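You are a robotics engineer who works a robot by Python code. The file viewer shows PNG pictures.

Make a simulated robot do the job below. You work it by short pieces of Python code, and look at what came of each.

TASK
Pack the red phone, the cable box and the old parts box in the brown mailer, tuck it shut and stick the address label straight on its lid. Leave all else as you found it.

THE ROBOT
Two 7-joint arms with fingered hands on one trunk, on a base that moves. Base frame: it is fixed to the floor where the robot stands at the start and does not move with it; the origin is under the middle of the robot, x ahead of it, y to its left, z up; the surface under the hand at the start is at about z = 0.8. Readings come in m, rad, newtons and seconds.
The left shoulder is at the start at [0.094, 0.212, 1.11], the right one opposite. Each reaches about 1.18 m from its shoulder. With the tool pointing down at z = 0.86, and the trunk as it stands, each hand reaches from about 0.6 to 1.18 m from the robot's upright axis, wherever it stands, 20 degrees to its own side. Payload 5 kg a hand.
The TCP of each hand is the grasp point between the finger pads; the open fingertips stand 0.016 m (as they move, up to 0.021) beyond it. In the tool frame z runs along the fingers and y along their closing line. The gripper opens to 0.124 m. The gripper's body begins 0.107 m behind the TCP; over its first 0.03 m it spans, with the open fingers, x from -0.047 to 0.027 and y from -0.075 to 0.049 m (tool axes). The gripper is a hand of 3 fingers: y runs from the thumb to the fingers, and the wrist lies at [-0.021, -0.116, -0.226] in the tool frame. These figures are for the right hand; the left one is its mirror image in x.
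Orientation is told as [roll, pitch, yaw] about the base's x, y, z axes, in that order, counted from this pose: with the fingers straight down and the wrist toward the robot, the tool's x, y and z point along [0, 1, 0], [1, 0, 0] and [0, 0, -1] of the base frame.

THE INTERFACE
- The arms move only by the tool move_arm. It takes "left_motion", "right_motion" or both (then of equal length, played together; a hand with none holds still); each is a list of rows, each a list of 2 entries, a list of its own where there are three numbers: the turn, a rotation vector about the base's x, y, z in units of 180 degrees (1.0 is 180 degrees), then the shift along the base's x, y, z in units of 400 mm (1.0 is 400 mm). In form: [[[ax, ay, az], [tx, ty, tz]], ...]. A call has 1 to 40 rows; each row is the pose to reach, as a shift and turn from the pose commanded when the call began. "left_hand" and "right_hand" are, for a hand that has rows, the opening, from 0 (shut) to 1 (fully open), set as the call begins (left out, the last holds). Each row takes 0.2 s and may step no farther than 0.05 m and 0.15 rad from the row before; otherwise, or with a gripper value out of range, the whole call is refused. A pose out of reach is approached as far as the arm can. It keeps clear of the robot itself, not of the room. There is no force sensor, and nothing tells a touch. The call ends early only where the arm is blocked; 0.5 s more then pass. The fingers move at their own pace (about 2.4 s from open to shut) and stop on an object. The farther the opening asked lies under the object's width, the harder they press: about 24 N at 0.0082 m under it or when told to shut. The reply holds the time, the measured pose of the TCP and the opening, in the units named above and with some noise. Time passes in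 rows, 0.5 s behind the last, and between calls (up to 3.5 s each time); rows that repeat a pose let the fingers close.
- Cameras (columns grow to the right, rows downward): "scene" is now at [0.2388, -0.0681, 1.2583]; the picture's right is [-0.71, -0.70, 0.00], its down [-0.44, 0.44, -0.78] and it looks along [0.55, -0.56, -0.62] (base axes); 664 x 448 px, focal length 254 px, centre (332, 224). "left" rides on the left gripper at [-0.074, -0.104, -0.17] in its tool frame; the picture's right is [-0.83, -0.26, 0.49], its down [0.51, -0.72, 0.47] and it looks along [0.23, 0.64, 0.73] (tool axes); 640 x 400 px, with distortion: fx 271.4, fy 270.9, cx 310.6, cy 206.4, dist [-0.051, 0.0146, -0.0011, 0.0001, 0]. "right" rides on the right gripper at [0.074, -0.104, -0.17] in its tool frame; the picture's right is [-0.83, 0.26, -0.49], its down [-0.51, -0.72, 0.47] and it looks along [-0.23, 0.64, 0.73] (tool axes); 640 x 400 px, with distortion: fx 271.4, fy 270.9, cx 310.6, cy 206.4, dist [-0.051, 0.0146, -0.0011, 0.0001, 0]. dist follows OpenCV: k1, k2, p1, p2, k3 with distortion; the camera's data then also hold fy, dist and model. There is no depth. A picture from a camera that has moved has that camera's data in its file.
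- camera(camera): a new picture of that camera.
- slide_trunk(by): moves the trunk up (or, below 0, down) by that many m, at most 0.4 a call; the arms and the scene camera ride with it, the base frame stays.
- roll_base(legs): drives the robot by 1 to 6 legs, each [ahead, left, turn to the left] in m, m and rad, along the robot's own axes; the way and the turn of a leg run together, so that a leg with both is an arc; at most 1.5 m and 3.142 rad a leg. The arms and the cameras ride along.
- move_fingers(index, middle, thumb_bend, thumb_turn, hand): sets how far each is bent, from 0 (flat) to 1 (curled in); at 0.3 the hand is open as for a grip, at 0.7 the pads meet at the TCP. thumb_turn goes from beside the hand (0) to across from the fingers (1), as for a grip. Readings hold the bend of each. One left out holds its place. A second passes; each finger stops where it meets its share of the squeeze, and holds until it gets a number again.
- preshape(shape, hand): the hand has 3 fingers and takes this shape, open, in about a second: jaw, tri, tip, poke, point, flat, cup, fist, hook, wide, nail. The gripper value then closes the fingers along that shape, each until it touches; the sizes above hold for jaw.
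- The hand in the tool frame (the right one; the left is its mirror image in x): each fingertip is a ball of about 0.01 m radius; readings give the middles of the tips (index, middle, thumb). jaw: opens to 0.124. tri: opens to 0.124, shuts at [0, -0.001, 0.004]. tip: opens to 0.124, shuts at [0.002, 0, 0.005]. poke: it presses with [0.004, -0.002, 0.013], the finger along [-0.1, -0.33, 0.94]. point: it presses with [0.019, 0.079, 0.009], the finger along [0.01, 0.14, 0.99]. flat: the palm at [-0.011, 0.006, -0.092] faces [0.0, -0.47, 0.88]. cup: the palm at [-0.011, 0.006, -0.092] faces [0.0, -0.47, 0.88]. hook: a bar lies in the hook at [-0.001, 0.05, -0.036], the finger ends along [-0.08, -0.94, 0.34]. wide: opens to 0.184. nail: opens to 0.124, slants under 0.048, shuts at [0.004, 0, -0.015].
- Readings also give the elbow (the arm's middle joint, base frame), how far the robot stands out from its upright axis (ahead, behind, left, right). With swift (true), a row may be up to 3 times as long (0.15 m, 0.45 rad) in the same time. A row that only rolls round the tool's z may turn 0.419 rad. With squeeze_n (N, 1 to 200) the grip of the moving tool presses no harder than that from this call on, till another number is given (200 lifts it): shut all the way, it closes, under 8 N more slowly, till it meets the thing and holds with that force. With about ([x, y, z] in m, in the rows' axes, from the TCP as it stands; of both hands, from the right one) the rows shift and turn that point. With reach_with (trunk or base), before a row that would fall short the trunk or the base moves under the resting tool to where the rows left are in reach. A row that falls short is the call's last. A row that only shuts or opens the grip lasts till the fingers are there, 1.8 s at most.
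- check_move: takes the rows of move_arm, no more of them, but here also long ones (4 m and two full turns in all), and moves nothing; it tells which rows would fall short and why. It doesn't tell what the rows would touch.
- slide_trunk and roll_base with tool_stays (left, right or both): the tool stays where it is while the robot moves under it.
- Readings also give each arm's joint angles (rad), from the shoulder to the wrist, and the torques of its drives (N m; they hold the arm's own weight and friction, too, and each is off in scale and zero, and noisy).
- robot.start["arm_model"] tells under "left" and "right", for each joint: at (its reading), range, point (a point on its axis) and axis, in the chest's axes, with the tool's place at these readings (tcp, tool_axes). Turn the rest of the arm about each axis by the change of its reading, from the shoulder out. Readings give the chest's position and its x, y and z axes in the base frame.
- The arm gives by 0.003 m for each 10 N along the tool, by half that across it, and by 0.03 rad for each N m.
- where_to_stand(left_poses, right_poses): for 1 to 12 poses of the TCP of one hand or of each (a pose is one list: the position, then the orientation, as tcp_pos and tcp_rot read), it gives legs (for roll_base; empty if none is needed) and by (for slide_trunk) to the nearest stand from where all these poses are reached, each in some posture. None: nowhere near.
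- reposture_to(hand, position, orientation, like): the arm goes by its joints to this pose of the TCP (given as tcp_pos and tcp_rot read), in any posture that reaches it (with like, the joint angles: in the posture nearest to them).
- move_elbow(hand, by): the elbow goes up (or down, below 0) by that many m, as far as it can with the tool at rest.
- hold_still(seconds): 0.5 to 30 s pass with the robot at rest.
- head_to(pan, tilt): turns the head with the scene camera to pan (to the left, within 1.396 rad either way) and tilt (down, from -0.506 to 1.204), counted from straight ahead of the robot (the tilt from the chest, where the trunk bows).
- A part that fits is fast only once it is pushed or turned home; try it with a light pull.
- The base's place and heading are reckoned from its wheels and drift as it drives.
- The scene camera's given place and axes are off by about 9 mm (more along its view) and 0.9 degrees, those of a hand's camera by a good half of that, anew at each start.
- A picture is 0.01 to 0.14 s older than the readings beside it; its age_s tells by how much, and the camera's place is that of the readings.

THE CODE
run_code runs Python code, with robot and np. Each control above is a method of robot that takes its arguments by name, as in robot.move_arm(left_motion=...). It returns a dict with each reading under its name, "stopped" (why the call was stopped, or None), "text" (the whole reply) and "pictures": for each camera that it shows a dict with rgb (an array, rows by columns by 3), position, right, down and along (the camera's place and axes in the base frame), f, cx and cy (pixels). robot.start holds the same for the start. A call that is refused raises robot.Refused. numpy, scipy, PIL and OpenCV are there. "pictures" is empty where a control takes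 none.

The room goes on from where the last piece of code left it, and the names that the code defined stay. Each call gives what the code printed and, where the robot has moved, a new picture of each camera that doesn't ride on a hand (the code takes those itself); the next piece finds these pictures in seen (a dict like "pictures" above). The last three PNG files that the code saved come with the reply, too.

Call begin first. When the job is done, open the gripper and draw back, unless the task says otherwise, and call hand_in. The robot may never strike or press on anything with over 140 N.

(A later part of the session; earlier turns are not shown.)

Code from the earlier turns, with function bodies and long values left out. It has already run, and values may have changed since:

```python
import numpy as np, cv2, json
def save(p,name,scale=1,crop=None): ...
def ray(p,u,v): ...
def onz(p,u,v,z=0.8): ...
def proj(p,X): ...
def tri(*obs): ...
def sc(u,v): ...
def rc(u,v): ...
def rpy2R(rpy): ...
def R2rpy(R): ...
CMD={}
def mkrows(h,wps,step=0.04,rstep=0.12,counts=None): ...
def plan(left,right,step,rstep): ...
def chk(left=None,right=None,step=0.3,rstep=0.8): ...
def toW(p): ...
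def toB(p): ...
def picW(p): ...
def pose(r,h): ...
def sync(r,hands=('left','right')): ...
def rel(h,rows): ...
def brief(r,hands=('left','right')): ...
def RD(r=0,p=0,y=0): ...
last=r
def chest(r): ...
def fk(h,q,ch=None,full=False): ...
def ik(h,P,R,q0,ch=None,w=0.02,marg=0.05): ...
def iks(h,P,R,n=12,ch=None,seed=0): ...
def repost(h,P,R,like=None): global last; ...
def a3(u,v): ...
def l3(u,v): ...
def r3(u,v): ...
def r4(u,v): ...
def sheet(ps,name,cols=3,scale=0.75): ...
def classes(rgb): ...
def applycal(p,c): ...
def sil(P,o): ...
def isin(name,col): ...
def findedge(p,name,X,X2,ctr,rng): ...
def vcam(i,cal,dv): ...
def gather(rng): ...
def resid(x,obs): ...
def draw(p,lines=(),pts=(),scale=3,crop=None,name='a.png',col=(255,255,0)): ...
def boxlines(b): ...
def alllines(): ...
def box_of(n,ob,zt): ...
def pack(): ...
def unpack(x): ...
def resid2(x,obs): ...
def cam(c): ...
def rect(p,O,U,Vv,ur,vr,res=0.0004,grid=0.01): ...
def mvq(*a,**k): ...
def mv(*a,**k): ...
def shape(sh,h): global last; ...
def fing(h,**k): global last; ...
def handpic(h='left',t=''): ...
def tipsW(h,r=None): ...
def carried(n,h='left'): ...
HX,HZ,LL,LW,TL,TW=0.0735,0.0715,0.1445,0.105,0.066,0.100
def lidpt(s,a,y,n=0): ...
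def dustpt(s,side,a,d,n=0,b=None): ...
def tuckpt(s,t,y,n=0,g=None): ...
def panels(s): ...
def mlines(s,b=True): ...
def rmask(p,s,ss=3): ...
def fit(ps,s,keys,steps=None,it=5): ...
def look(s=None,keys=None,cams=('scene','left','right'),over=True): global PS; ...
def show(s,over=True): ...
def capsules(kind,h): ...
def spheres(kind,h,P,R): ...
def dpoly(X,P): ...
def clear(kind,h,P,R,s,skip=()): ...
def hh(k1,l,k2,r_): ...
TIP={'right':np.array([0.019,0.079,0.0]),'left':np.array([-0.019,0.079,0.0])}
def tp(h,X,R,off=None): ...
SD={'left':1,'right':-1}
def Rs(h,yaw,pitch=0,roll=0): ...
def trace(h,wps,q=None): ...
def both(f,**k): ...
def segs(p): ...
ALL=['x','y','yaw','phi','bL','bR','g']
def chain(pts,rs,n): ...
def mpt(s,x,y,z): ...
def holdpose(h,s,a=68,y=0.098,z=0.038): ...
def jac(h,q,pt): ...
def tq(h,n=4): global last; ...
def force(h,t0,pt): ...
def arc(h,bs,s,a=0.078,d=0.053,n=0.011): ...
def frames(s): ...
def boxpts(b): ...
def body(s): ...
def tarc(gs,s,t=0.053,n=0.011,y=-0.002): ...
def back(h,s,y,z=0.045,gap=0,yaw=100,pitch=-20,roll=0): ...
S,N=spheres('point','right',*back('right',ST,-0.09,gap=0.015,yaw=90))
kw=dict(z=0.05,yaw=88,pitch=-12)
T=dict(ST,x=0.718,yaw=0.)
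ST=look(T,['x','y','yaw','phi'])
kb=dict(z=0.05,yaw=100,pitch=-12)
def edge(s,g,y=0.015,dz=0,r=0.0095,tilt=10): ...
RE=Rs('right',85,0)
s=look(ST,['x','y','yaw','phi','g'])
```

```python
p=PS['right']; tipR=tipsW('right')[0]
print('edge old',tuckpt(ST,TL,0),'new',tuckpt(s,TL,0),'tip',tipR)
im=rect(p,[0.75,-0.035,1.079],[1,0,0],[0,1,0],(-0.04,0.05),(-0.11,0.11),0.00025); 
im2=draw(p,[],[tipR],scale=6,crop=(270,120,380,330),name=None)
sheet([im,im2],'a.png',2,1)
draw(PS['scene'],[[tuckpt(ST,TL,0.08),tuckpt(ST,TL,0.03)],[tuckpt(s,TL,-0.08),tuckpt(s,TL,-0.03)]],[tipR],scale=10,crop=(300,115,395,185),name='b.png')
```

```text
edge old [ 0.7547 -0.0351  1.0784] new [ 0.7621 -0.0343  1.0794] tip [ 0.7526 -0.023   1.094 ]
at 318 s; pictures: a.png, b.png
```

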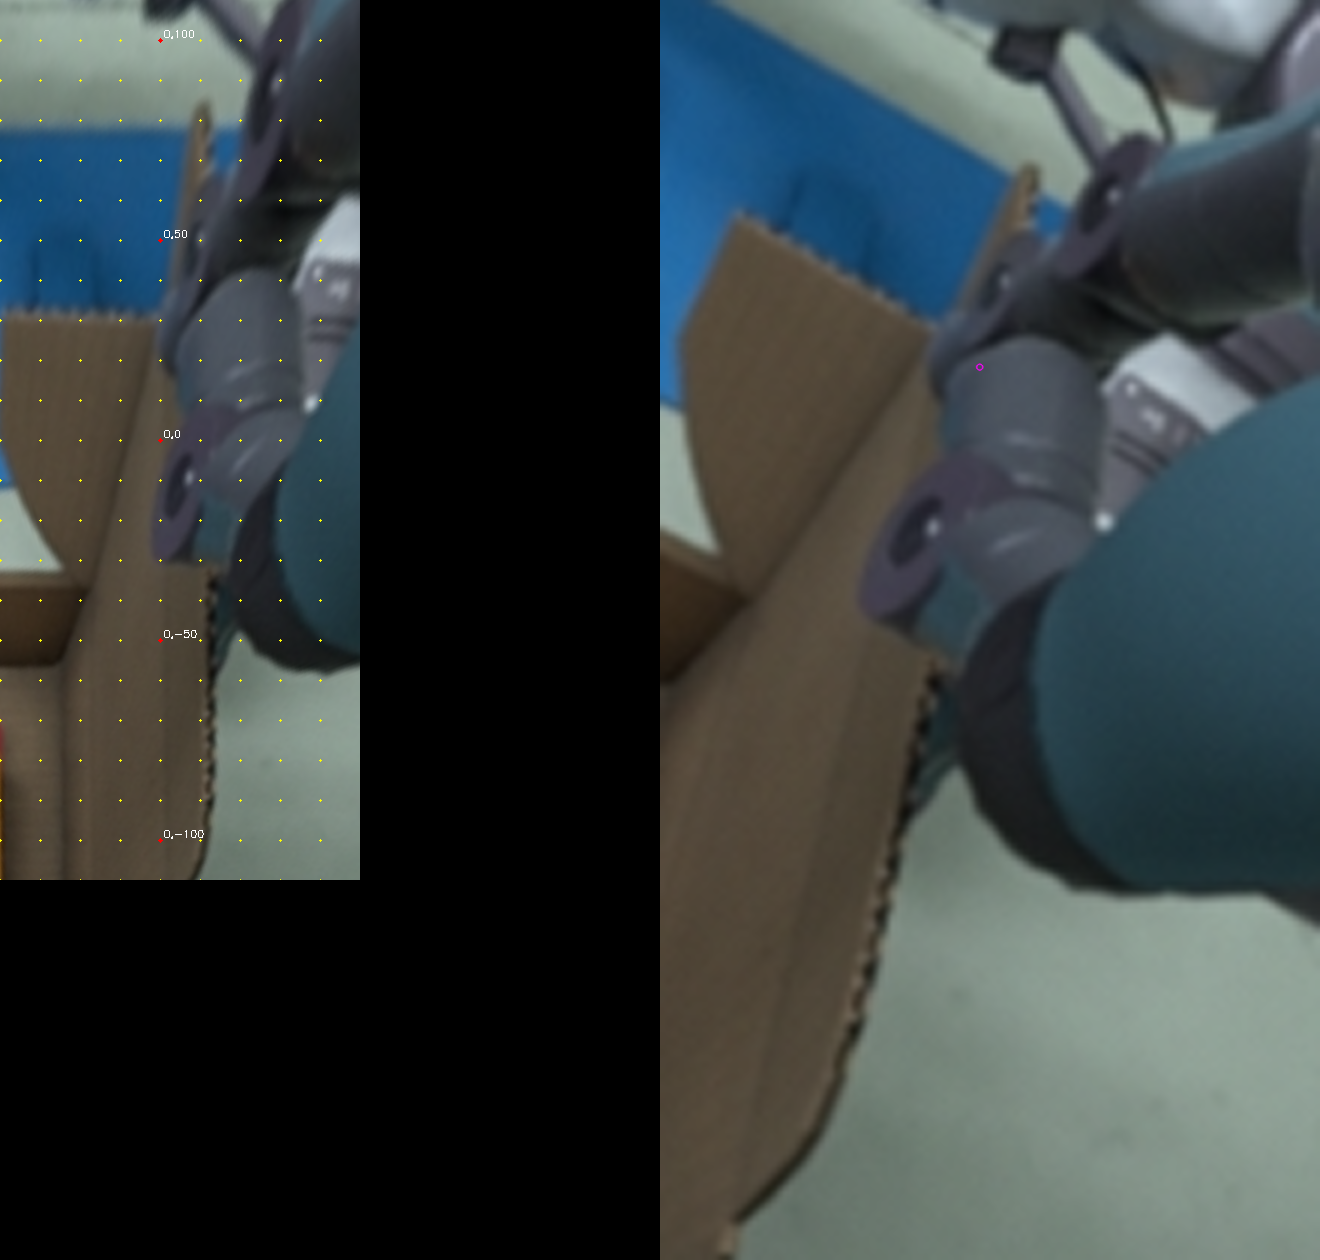

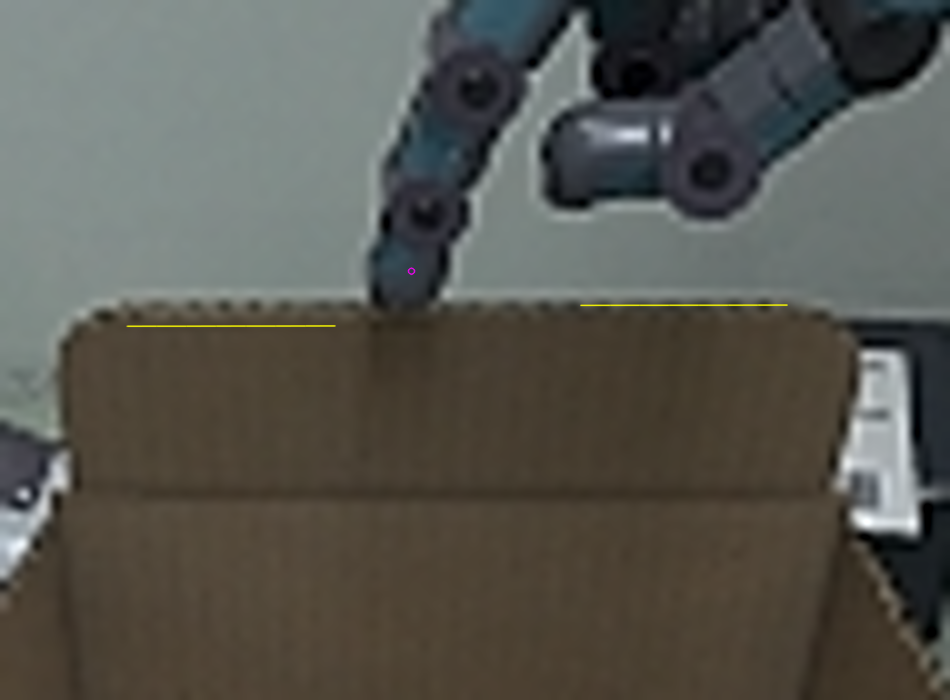

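```python
ST=dict(s); TIP['right']=np.array([0.019,0.0775,0.0])
OFF=np.array([0.0012,0,0])
def edgew(g,s,dz=0): return tp('right',edge(s,g,dz=dz)+OFF,RE)
mv(right=[edgew(5.5,ST,0.006),edgew(5.5,ST,0.001)],step=0.004,hold=1); print(tipsW('right')[0])
t1=tq('right',2)
mv(right=[edgew(5.5,ST,-0.002),edgew(12,ST,-0.003),edgew(20,ST,-0.003),edgew(30,ST,-0.003),edgew(40,ST,-0.003)],step=0.003,hold=1)
F=force('right',t1,tipsW('right')[0])
s=look(dict(ST,g=42),['x','y','yaw','phi','g'])
```

```text
right pos [ 0.7756 -0.0978  1.0906] rpy [ 0.2 -0.1 84.9] w 0.0001 err [0.0011 0.0004 0.0007] rerr [ 0.1  0.2 -0.1] j [1.714, 0.648, -1.028, 1.503, 1.726, -1.415, -0.686] elb [ 0.4573 -0.4774  1.1745]
t 319.4 stopped None
[ 0.7637 -0.0194  1.0909]
right pos [ 0.7386 -0.0982  1.0719] rpy [ 0.3 -1.8 85.5] w 0.0001 err [-0.0016  0.0003  0.005 ] rerr [1.8 0.2 0.5] j [1.672, 0.71, -1.028, 1.62, 1.747, -1.363, -0.656] elb [ 0.4358 -0.502   1.1605]
t 324.1 stopped None
dtau [-7.5  0.5 -5.7 -3.3 -1.7 -0.4 -0.1] F [ 13.3   3.4 -10.8]
{'x': 0.7177, 'y': -0.0347, 'yaw': 0.875, 'phi': 76.0, 'bL': 59.75, 'bR': 64.375, 'g': 18.25, 'tilt': 0.0} 1390
at 326 s; pictures: scene, a.png, b.png, c.png
```

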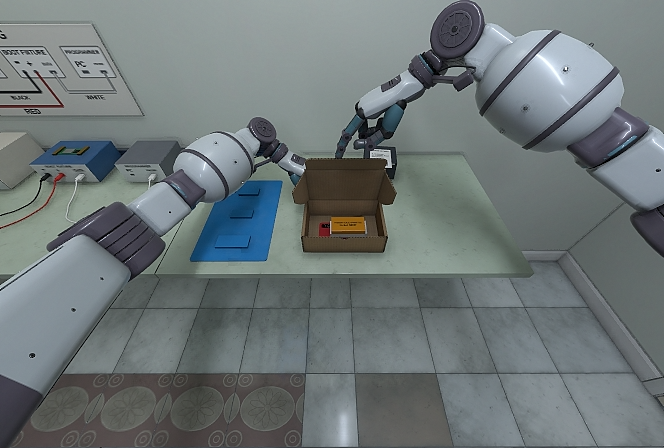

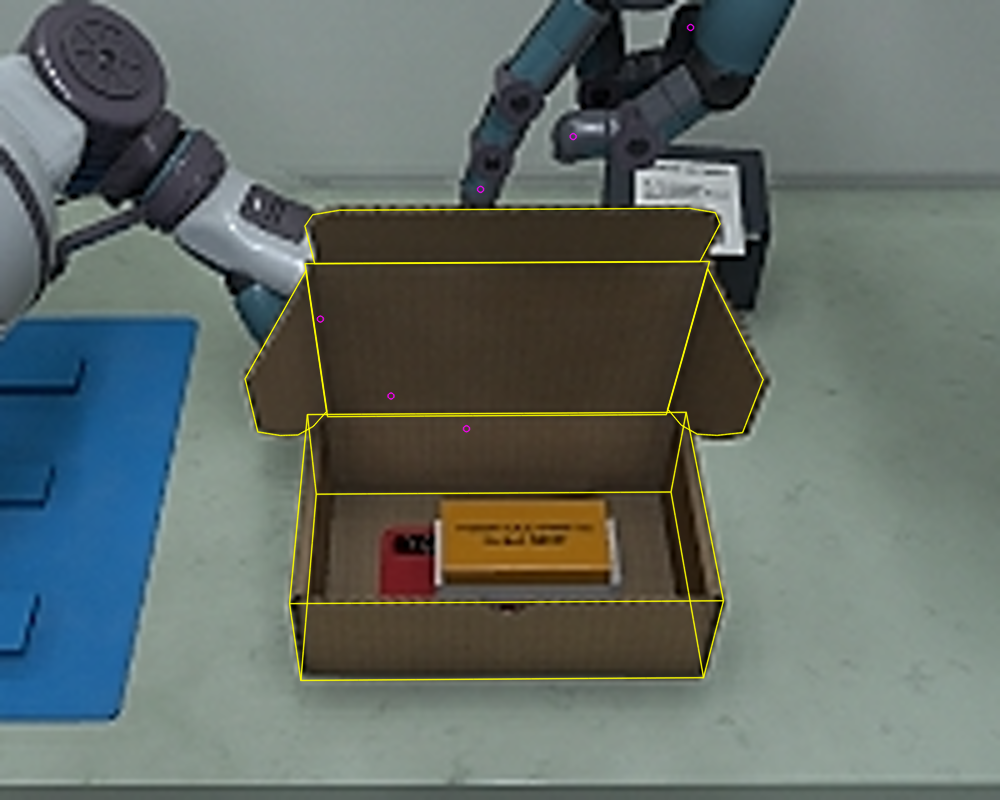

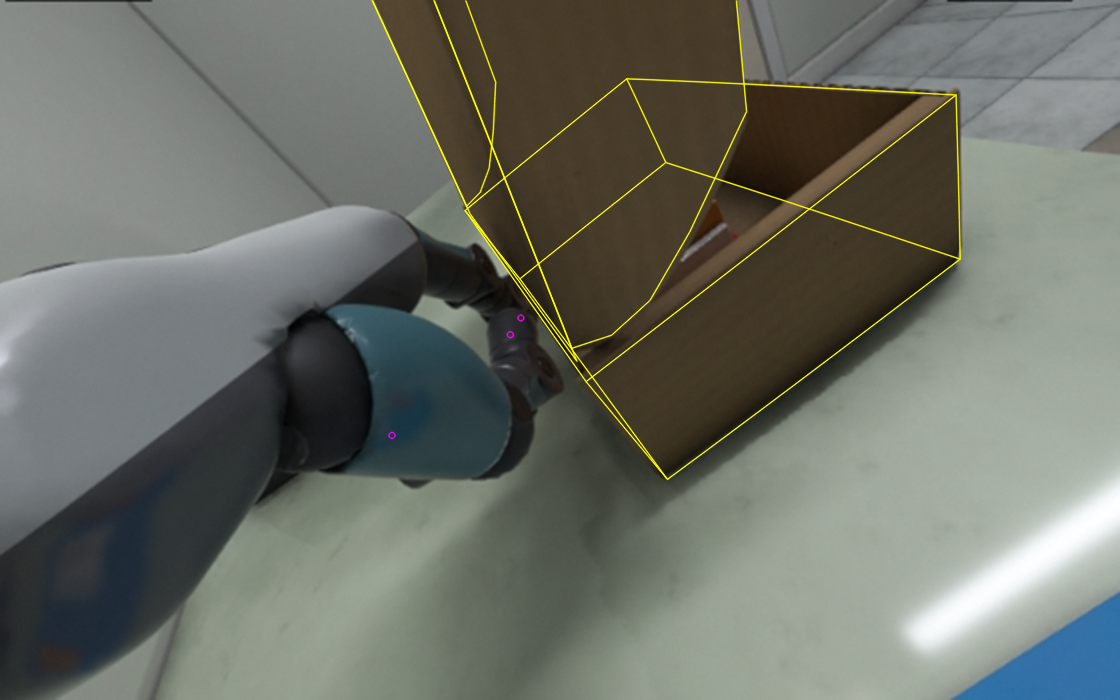

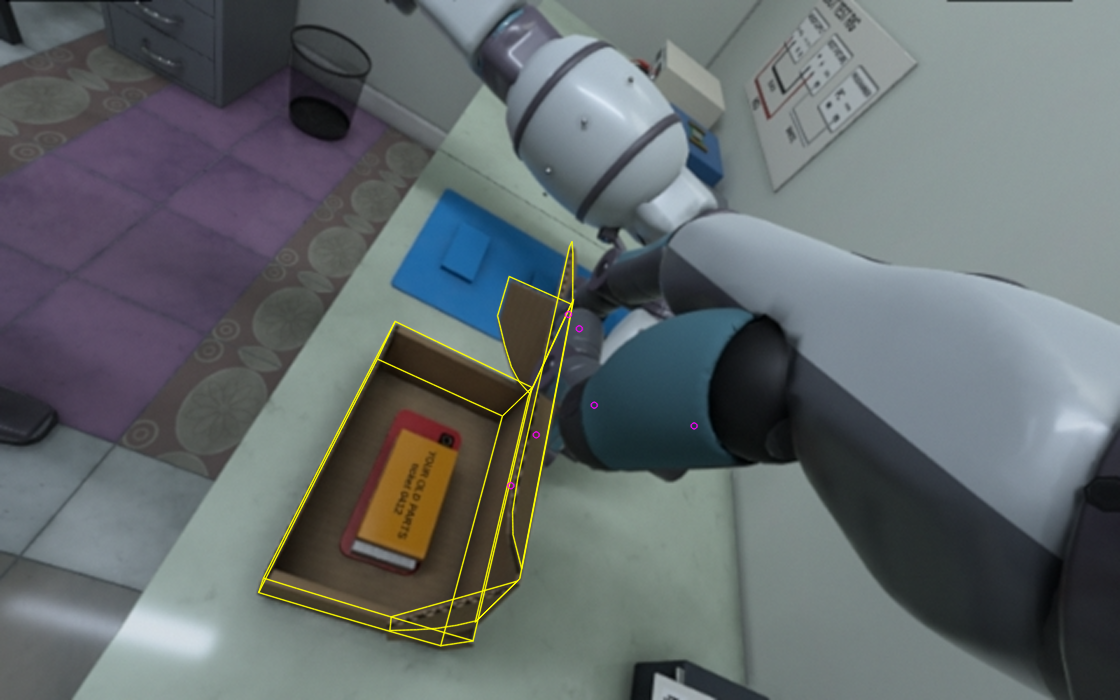

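```python
print(tuckpt(s,TL,0.015),tipsW('right')[0])
P,R=CMD['right']; mv(right=(P+[0.001,0,-0.010],R),step=0.002,hold=1)
s=look(dict(s,g=35,phi=80),['x','yaw','phi','g']); print(tuckpt(s,TL,0.015),tipsW('right')[0])
```

```text
[ 0.7208 -0.0197  1.0675] [ 0.7259 -0.0186  1.075 ]
right pos [ 0.7391 -0.0974  1.0615] rpy [ 0.3 -1.3 85.3] w 0.1192 err [-0.0022  0.0011  0.0046] rerr [1.3 0.2 0.3] j [1.662, 0.707, -1.033, 1.618, 1.733, -1.358, -0.66] elb [ 0.4322 -0.4999  1.1563]
t 328.0 stopped None
{'x': 0.718, 'y': -0.0347, 'yaw': 0.5, 'phi': 83.0, 'bL': 59.75, 'bR': 64.375, 'g': 45.625, 'tilt': 0.0} 1819
[ 0.7213 -0.0197  1.055 ] [ 0.7265 -0.0191  1.0634]
at 328 s; pictures: scene, a.png, b.png, c.png
```

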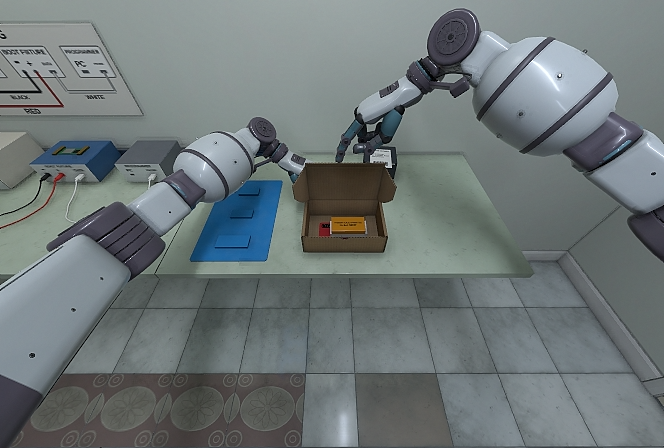

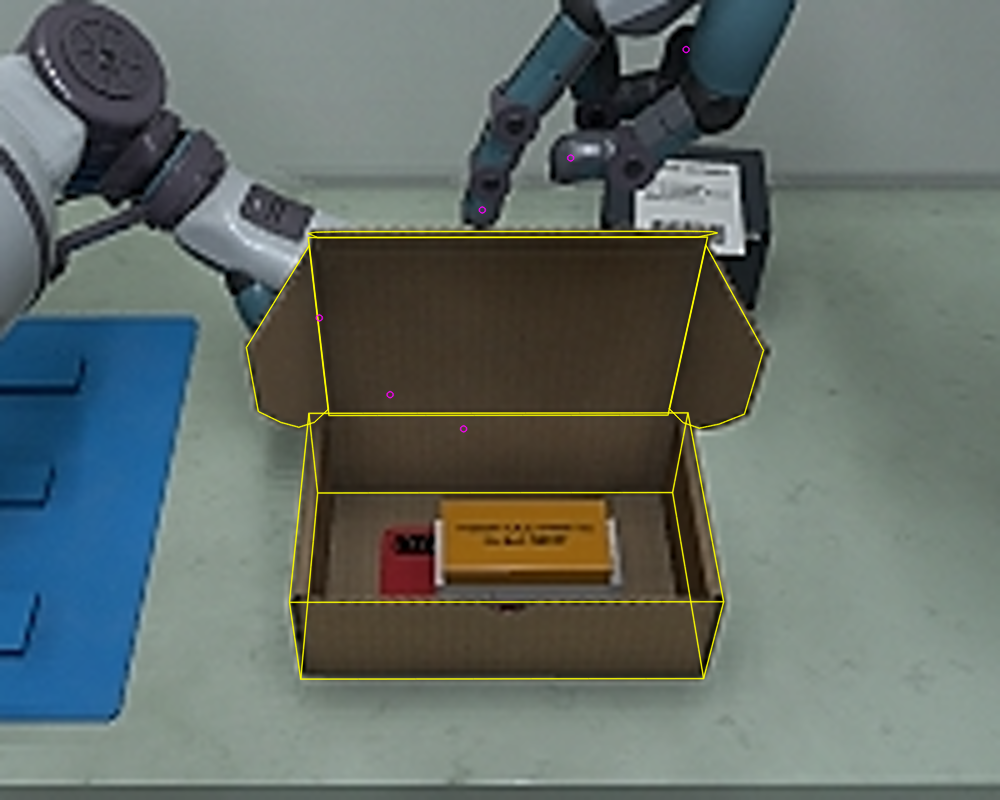

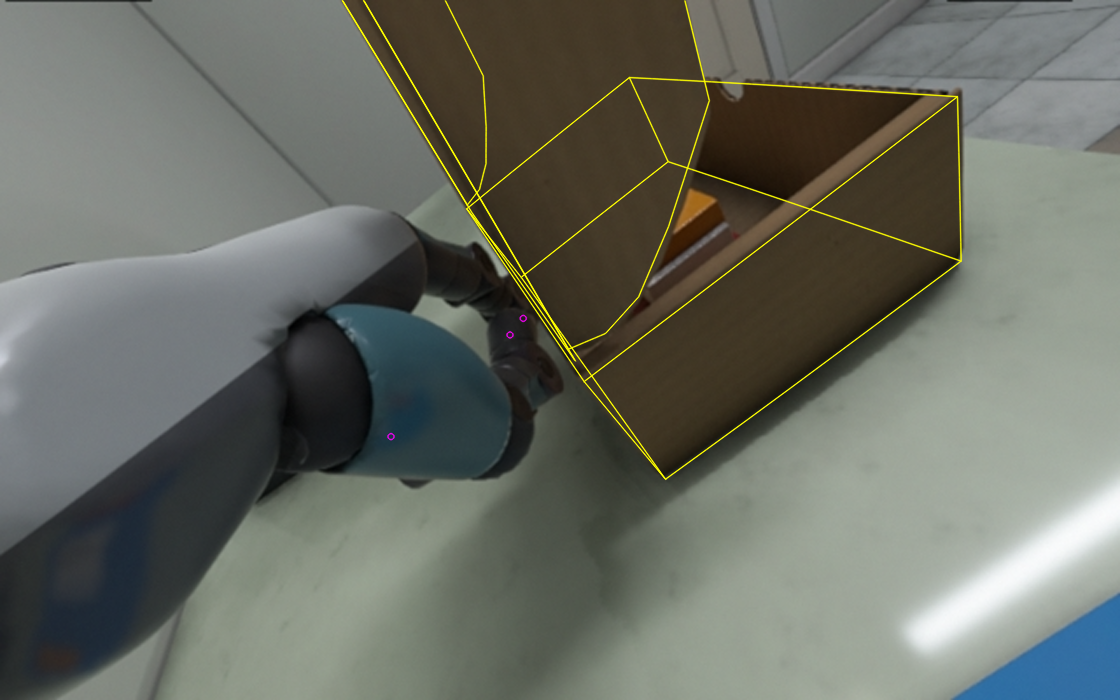

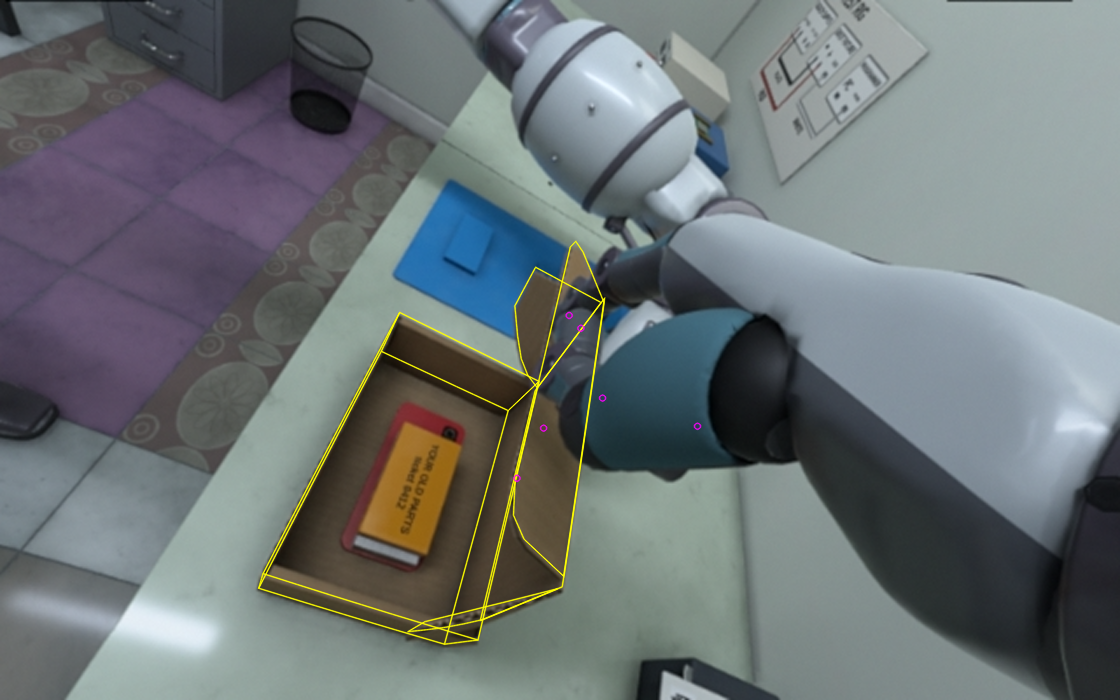

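```python
ST=dict(s)
def face(g,t,s,off=(0.003,0,-0.006)): return tp('right',tuckpt(s,t,0.015,0.0105,g=g)+off,RE)
print(CMD['right'][0],face(46,0.066,ST)[0])
mv(right=[face(g,t,ST) for g,t in((55,0.0645),(65,0.063),(75,0.061),(85,0.0595),(95,0.058),(101,0.057))],step=0.003,hold=1)
s=look(dict(ST,g=100),['x','yaw','phi','g']); print(tuckpt(s,TL,0.015),tipsW('right')[0])
```

```text
[ 0.7413 -0.0985  1.0569] [ 0.7425 -0.0985  1.057 ]
right pos [ 0.7299 -0.0975  1.0064] rpy [ 0.3 -1.4 85.5] w 0.0 err [-0.0016  0.001   0.0051] rerr [1.4 0.2 0.5] j [1.58, 0.724, -1.04, 1.648, 1.693, -1.299, -0.688] elb [ 0.4225 -0.5081  1.1291]
t 333.0 stopped None
{'x': 0.7183, 'y': -0.0347, 'yaw': 0.4062, 'phi': 70.75, 'bL': 59.75, 'bR': 64.375, 'g': 96.25, 'tilt': 0.0} 1291
[ 0.6844 -0.0199  0.9795] [ 0.7171 -0.0178  1.0078]
at 333 s; pictures: scene, a.png, b.png, c.png
```

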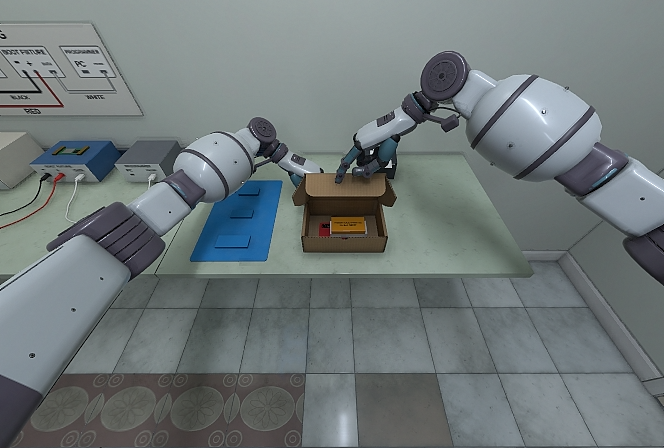

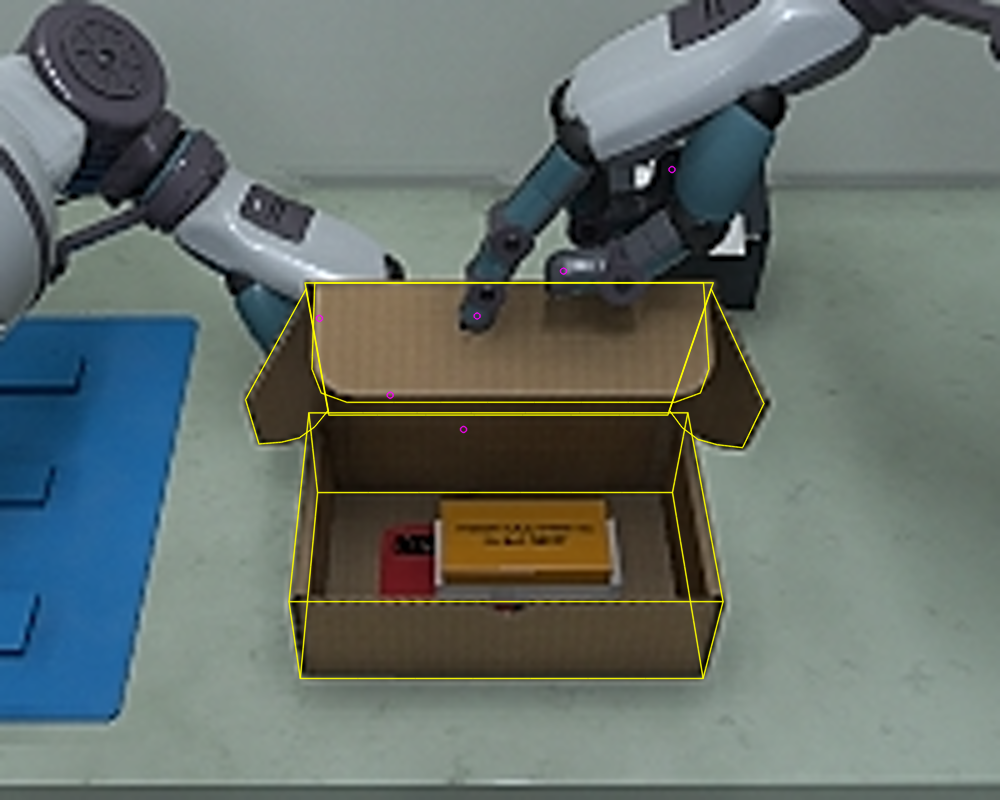

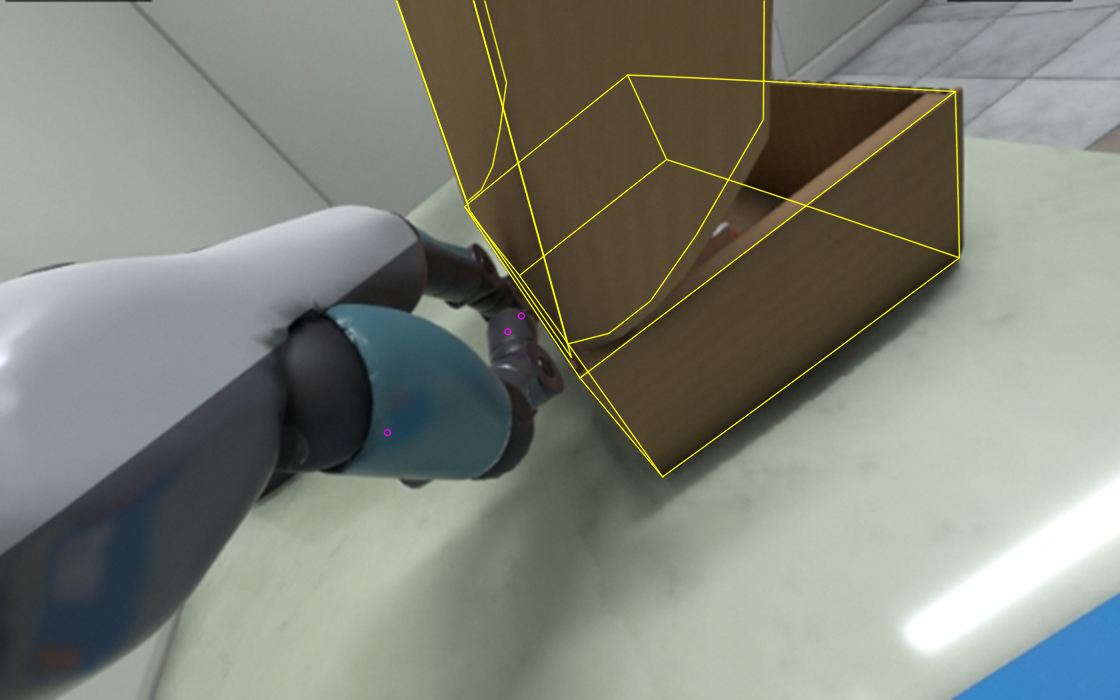

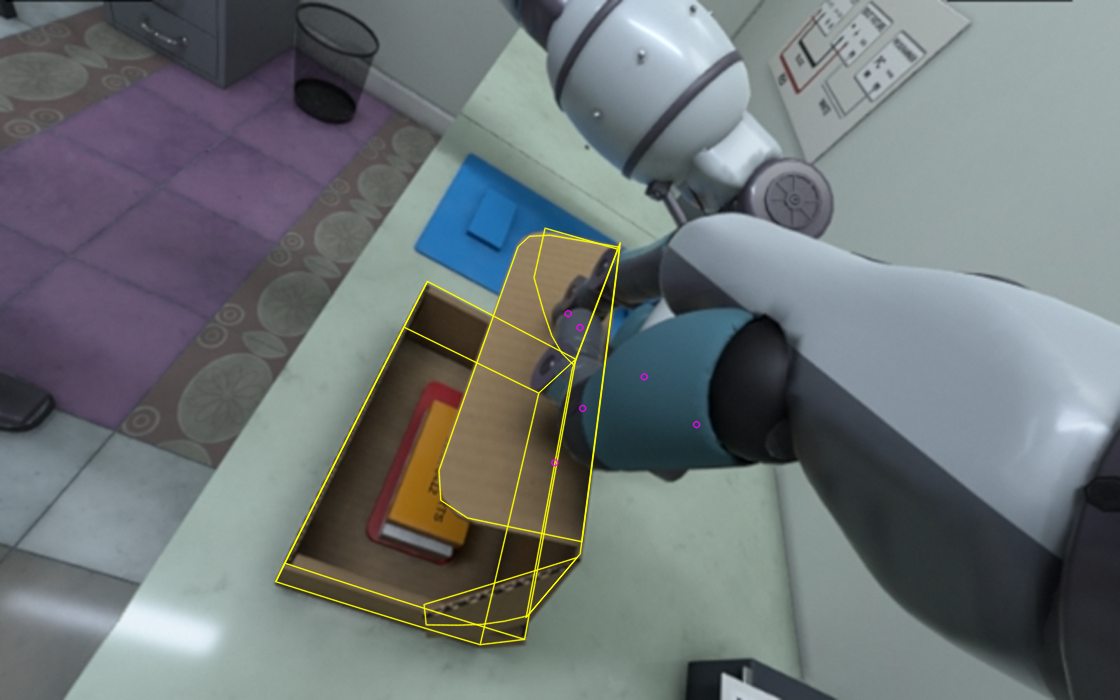

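```python
ST=dict(s)
robot.hold_still(seconds=2)
P,R=CMD['right']; mv(right=[(P+[0,0,0.02],R),(P+[0.0,0,0.07],R)],step=0.005,quiet=True)
mv(left=[back('left',ST,0.02,gap=0.012,**kb),back('left',ST,0.16,gap=0.015,**dict(kb,z=0.09)),back('left',ST,0.21,gap=0.0,**dict(kw,z=0.17))],step=0.025,quiet=True)
mv(right=[(P+[0.0,-0.19,0.07],R)],quiet=True)
both(lambda h:[tp(h,mpt(ST,0.02,SD[h]*0.19,0.18),Rs(h,80,-20))],hold=3)
ST=look(dict(ST,phi=80,g=65),ALL)
```

```text
left pos [0.7428 0.2322 0.952 ] rpy [  0.1 -19.9 -79.9] w 0.1192 err [ 0.      0.0003 -0.001 ] rerr [ 0.1 -0.   0.1] j [1.318, 0.922, -0.857, 1.531, 2.023, -1.141, -1.107] elb [0.3175 0.5738 1.0875]
right pos [ 0.7453 -0.3     0.9527] rpy [ -0.2 -19.9  80.3] w 0.1191 err [-0.0004 -0.0004 -0.0008] rerr [-0.2 -0.2  0.2] j [1.312, 0.984, -0.843, 1.459, 2.101, -1.201, -1.215] elb [ 0.3043 -0.6005  1.101 ]
t 345.4 stopped None
{'x': 0.7188, 'y': -0.0362, 'yaw': 0.125, 'phi': 82.0, 'bL': 59.75, 'bR': 65.0, 'g': 70.0, 'tilt': 0.0} 319
at 345 s; pictures: scene, a.png, b.png, c.png
```

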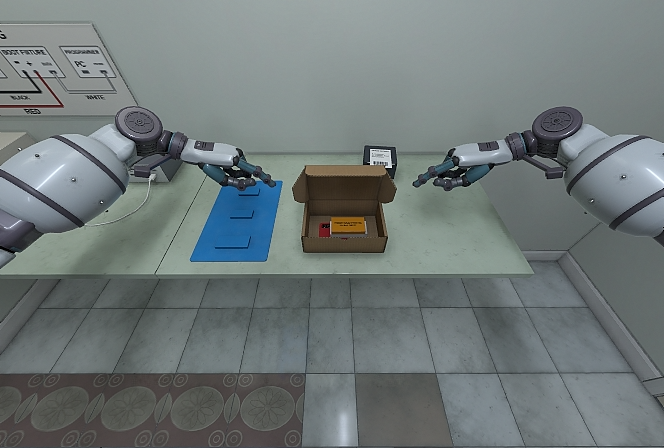

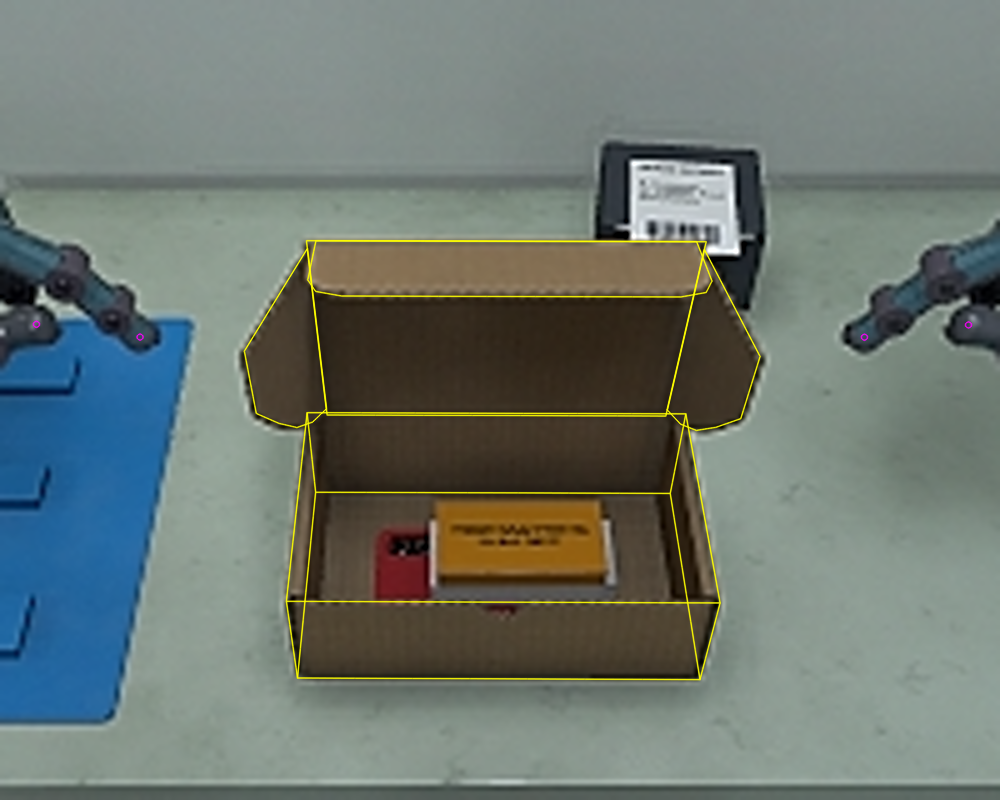

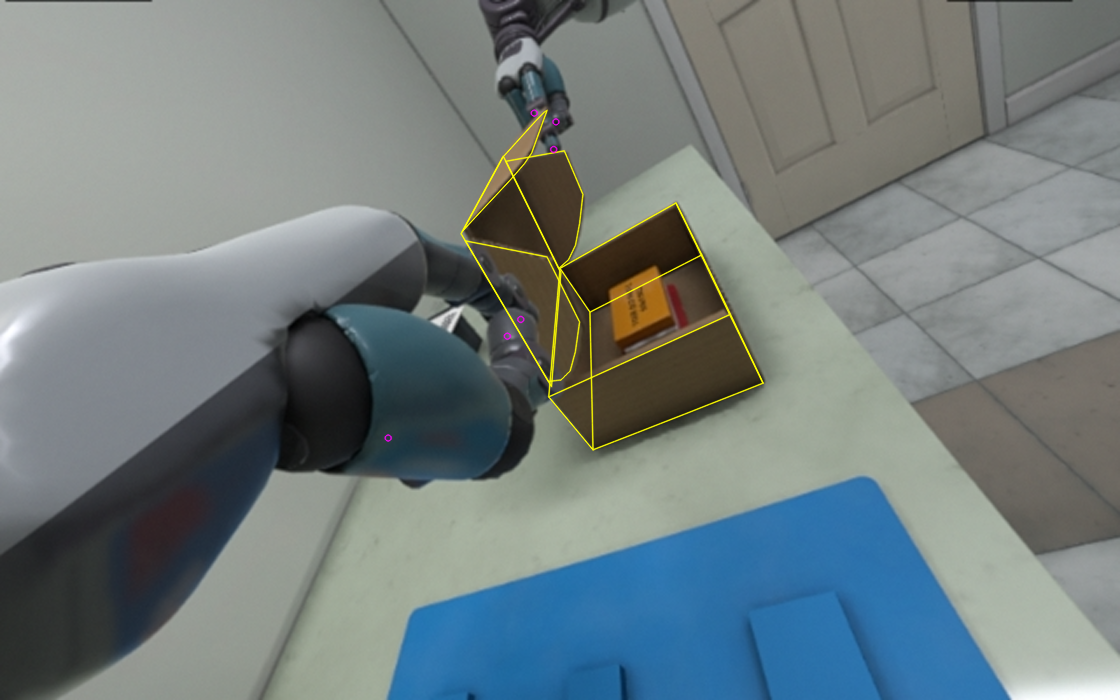

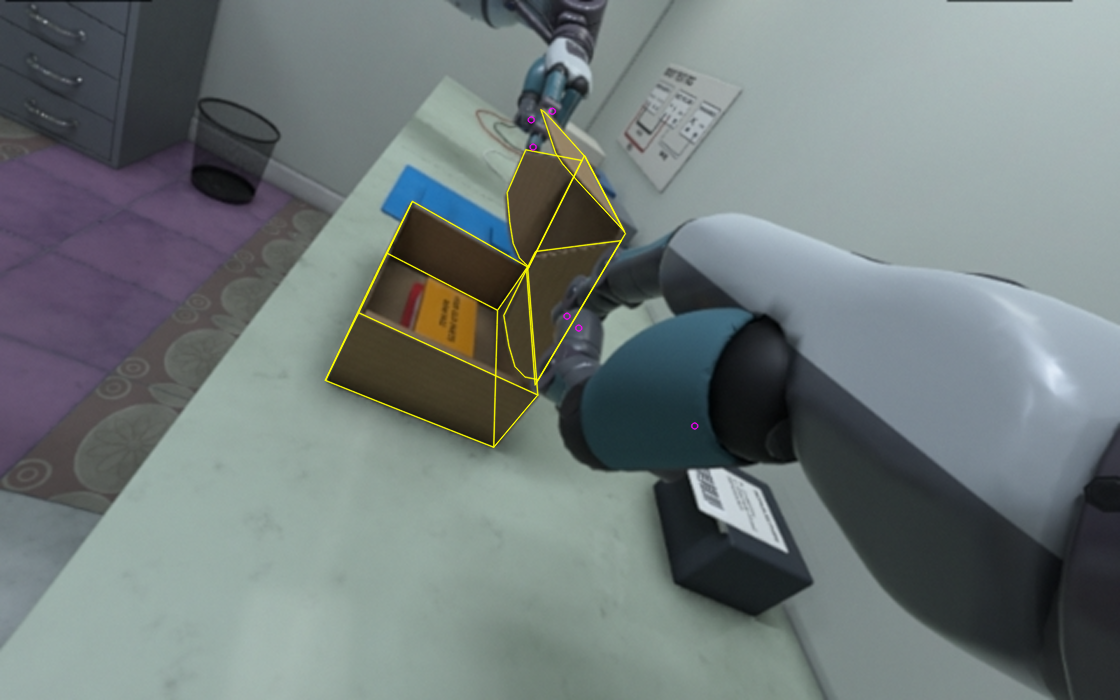

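```python
TIP={'right':np.array([0.019,0.078,0.0]),'left':np.array([-0.019,0.078,0.0])}
def sq(h,s,b,phi,n=0.0105,yaw=32,pitch=-15,dz=0,a=0.112,d=0.029): return tp(h,dustpt(dict(s,phi=phi),SD[h],a,d,n,b=b)+[0,0,dz],Rs(h,yaw,pitch))
for b,phi in((60,82),(75,82),(92,82),(92,60),(92,40),(92,23)):
    s=dict(ST,bL=b,bR=b,phi=phi); print(b,phi,clear('point','right',*sq('right',s,b,phi),s,('idx2',)),hh('point',sq('left',s,b,phi),'point',sq('right',s,b,phi)))
for h in('left','right'): trace(h,[sq(h,ST,b,phi) for b,phi in((60,82),(92,60),(92,23))])
```

```text
60 82 {'lid': (24, 'idx1'), 'R': (0, 'idx1')} (237, 'idx2', 'idx2')
75 82 {'lid': (24, 'idx1'), 'R': (1, 'idx1'), 'T': (22, 'idx0')} (225, 'idx2', 'idx2')
92 82 {'lid': (23, 'idx1'), 'R': (2, 'idx1'), 'T': (15, 'idx0')} (209, 'idx2', 'idx2')
92 60 {'lid': (19, 'idx1'), 'R': (2, 'idx1'), 'T': (13, 'idx0')} (209, 'idx2', 'idx2')
92 40 {'lid': (13, 'idx0'), 'R': (2, 'idx1'), 'T': (13, 'idx1')} (209, 'idx2', 'idx2')
92 23 {'lid': (9, 'idx0'), 'R': (2, 'idx1'), 'T': (13, 'idx0'), 'wR': (17, 'idx1')} (209, 'idx2', 'idx2')
left [ 0.93  0.74 -0.48  2.1   0.8  -1.16  0.22] marg 0.42 0.0 0.0
left [ 0.82  0.75 -0.48  2.2   0.72 -1.15  0.28] marg 0.32 0.0 0.0
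left [ 0.67  0.77 -0.48  2.21  0.62 -1.03  0.27] marg 0.3 0.0 0.0
right [ 0.87  0.87 -0.4   2.08  0.93 -1.07  0.15] marg 0.44 0.0 0.0
right [ 0.74  0.9  -0.38  2.18  0.86 -1.04  0.21] marg 0.33 0.0 0.0
right [ 0.58  0.9  -0.37  2.19  0.76 -0.92  0.21] marg 0.32 0.0 0.0
at 345 s; pictures: none, as the robot has not moved
```

```python
both(lambda h:[sq(h,ST,60,82,n=0.05),sq(h,ST,60,82,n=0.016)],step=0.02,quiet=True)
both(lambda h:[sq(h,ST,b,82) for b in(60,70,80,90,96)],step=0.003,hold=1)
s=look(dict(ST,bL=90,bR=90),['x','y','yaw','phi','bL','bR'])
```

```text
left pos [0.6923 0.1332 0.9573] rpy [ -0.1 -14.9 -31.3] w 0.1192 err [-0.0007  0.0009 -0.0008] rerr [-0.   0.1  0.6] j [1.265, 0.977, -0.977, 2.124, 0.78, -0.923, 0.562] elb [0.293  0.591  1.0886]
right pos [ 0.6934 -0.2057  0.9573] rpy [  0.2 -15.2  31.6] w 0.1191 err [-0.     -0.0012 -0.0008] rerr [ 0.3 -0.1 -0.4] j [1.255, 1.126, -0.976, 2.107, 0.897, -0.789, 0.476] elb [ 0.2553 -0.6346  1.1225]
t 350.4 stopped None
{'x': 0.7172, 'y': -0.0372, 'yaw': 0.7812, 'phi': 80.0, 'bL': 92.5, 'bR': 90.0, 'g': 70.0, 'tilt': 0.0} 925
at 351 s; pictures: scene, a.png, b.png, c.png
```

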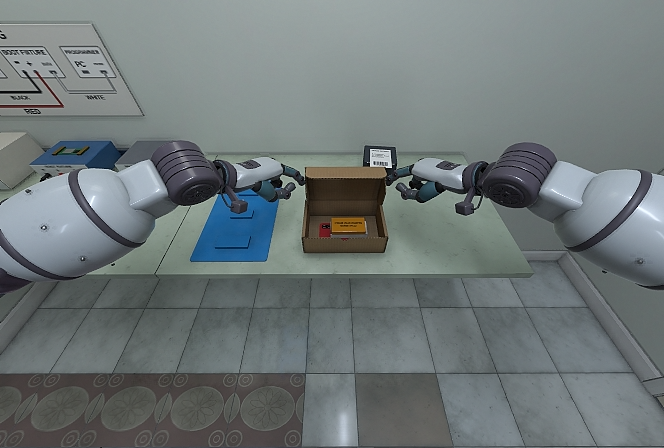

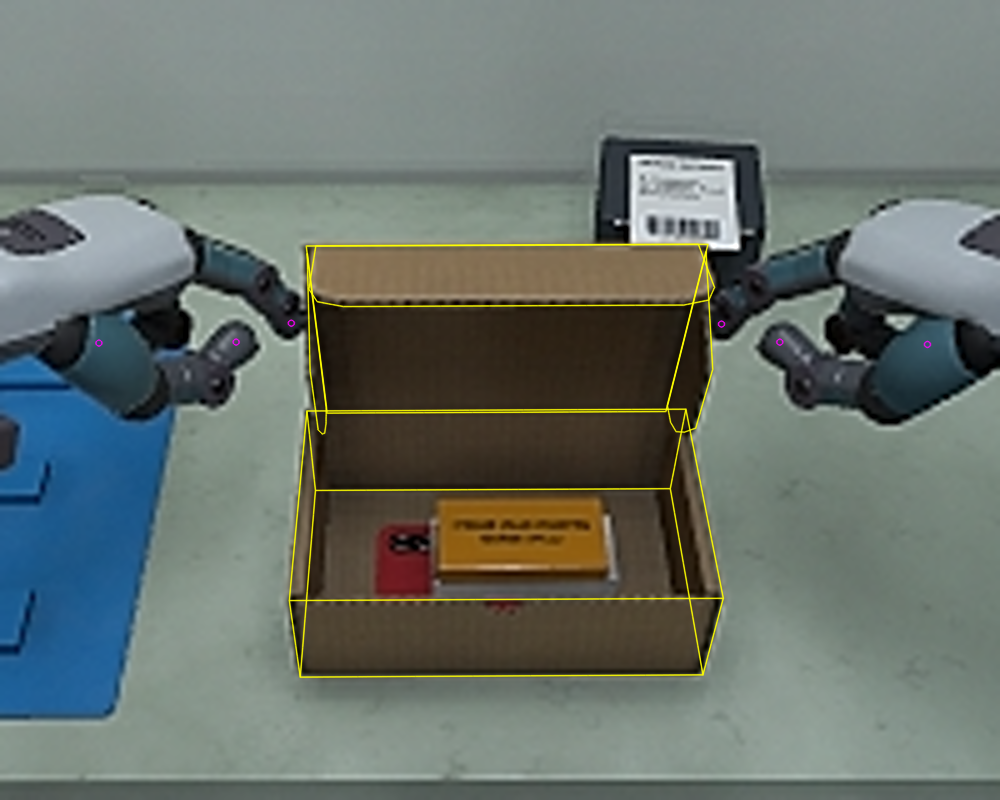

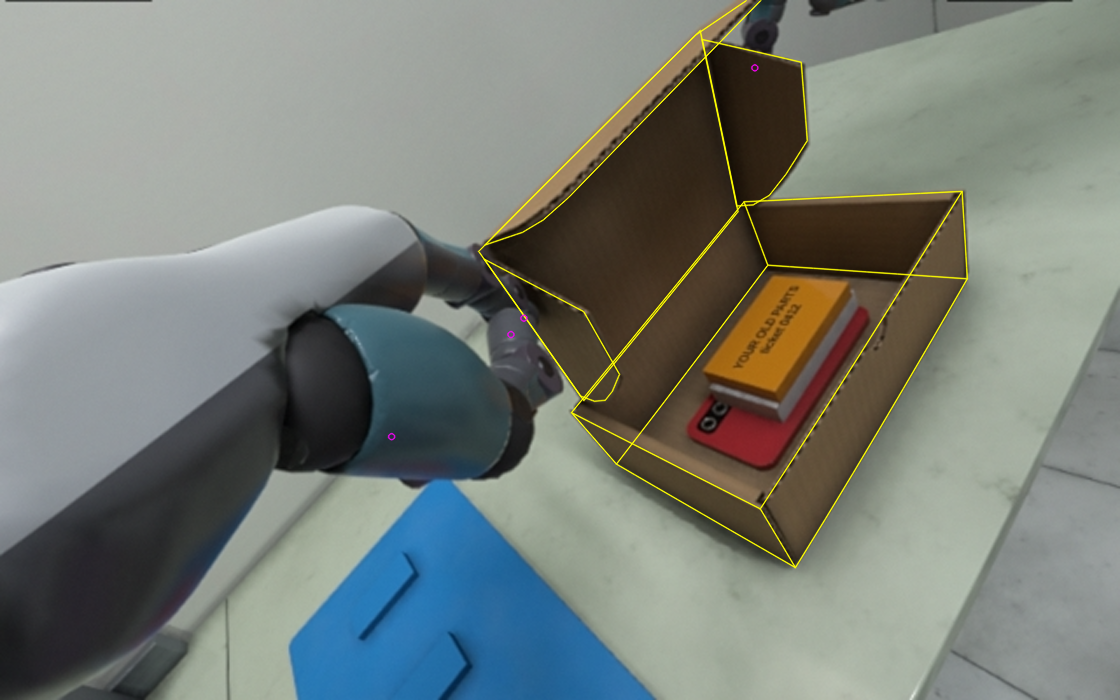

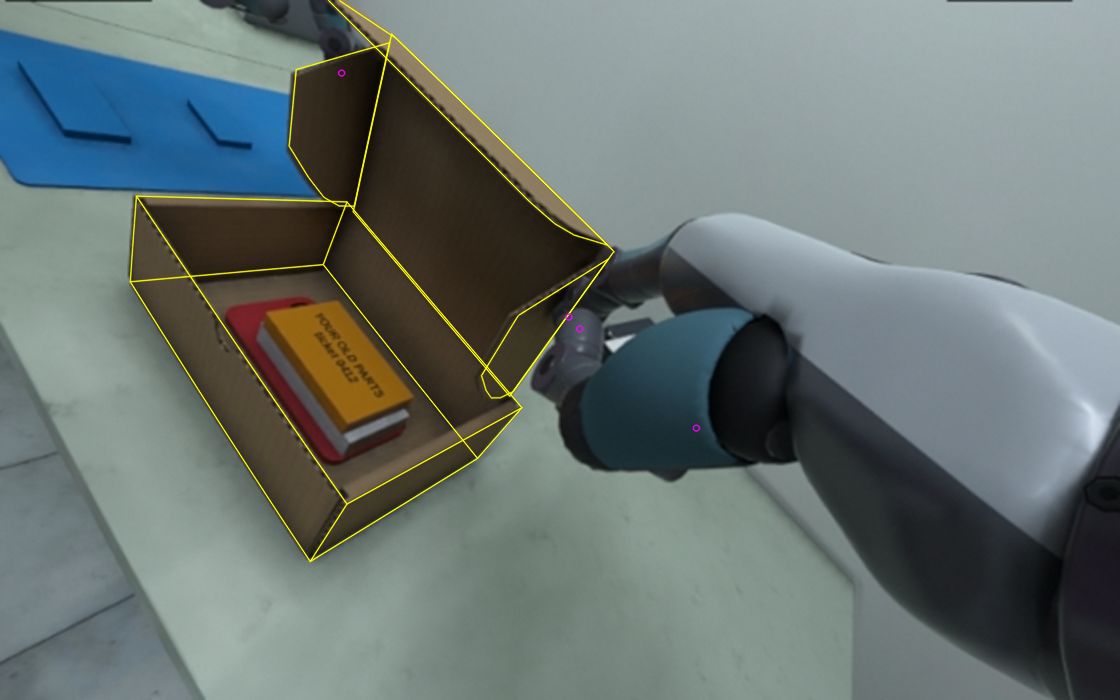

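```python
S0q=dict(ST)
both(lambda h:[sq(h,S0q,97,phi,dz=-0.002) for phi in(80,76,72,68,64)],step=0.004,hold=1)
s=look(dict(s,phi=64),['x','y','yaw','phi','bL','bR'])
```

```text
left pos [0.6626 0.1339 0.9353] rpy [ -0.2 -15.  -31.8] w 0.1192 err [ 0.0005  0.0021 -0.0015] rerr [-0.2  0.1  0.1] j [1.197, 1.007, -0.976, 2.185, 0.714, -0.902, 0.604] elb [0.2705 0.6003 1.0816]
right pos [ 0.6646 -0.2039  0.9368] rpy [  0.2 -15.4  31.7] w 0.1191 err [0.0021 0.0002 0.    ] rerr [ 0.4 -0.2 -0.2] j [1.187, 1.162, -0.972, 2.166, 0.824, -0.757, 0.531] elb [ 0.2335 -0.6385  1.1241]
t 354.0 stopped None
{'x': 0.7165, 'y': -0.0372, 'yaw': 0.7812, 'phi': 77.0, 'bL': 90.625, 'bR': 92.5, 'g': 70.0, 'tilt': 0.0} 624
at 354 s; pictures: scene, a.png, b.png, c.png
```

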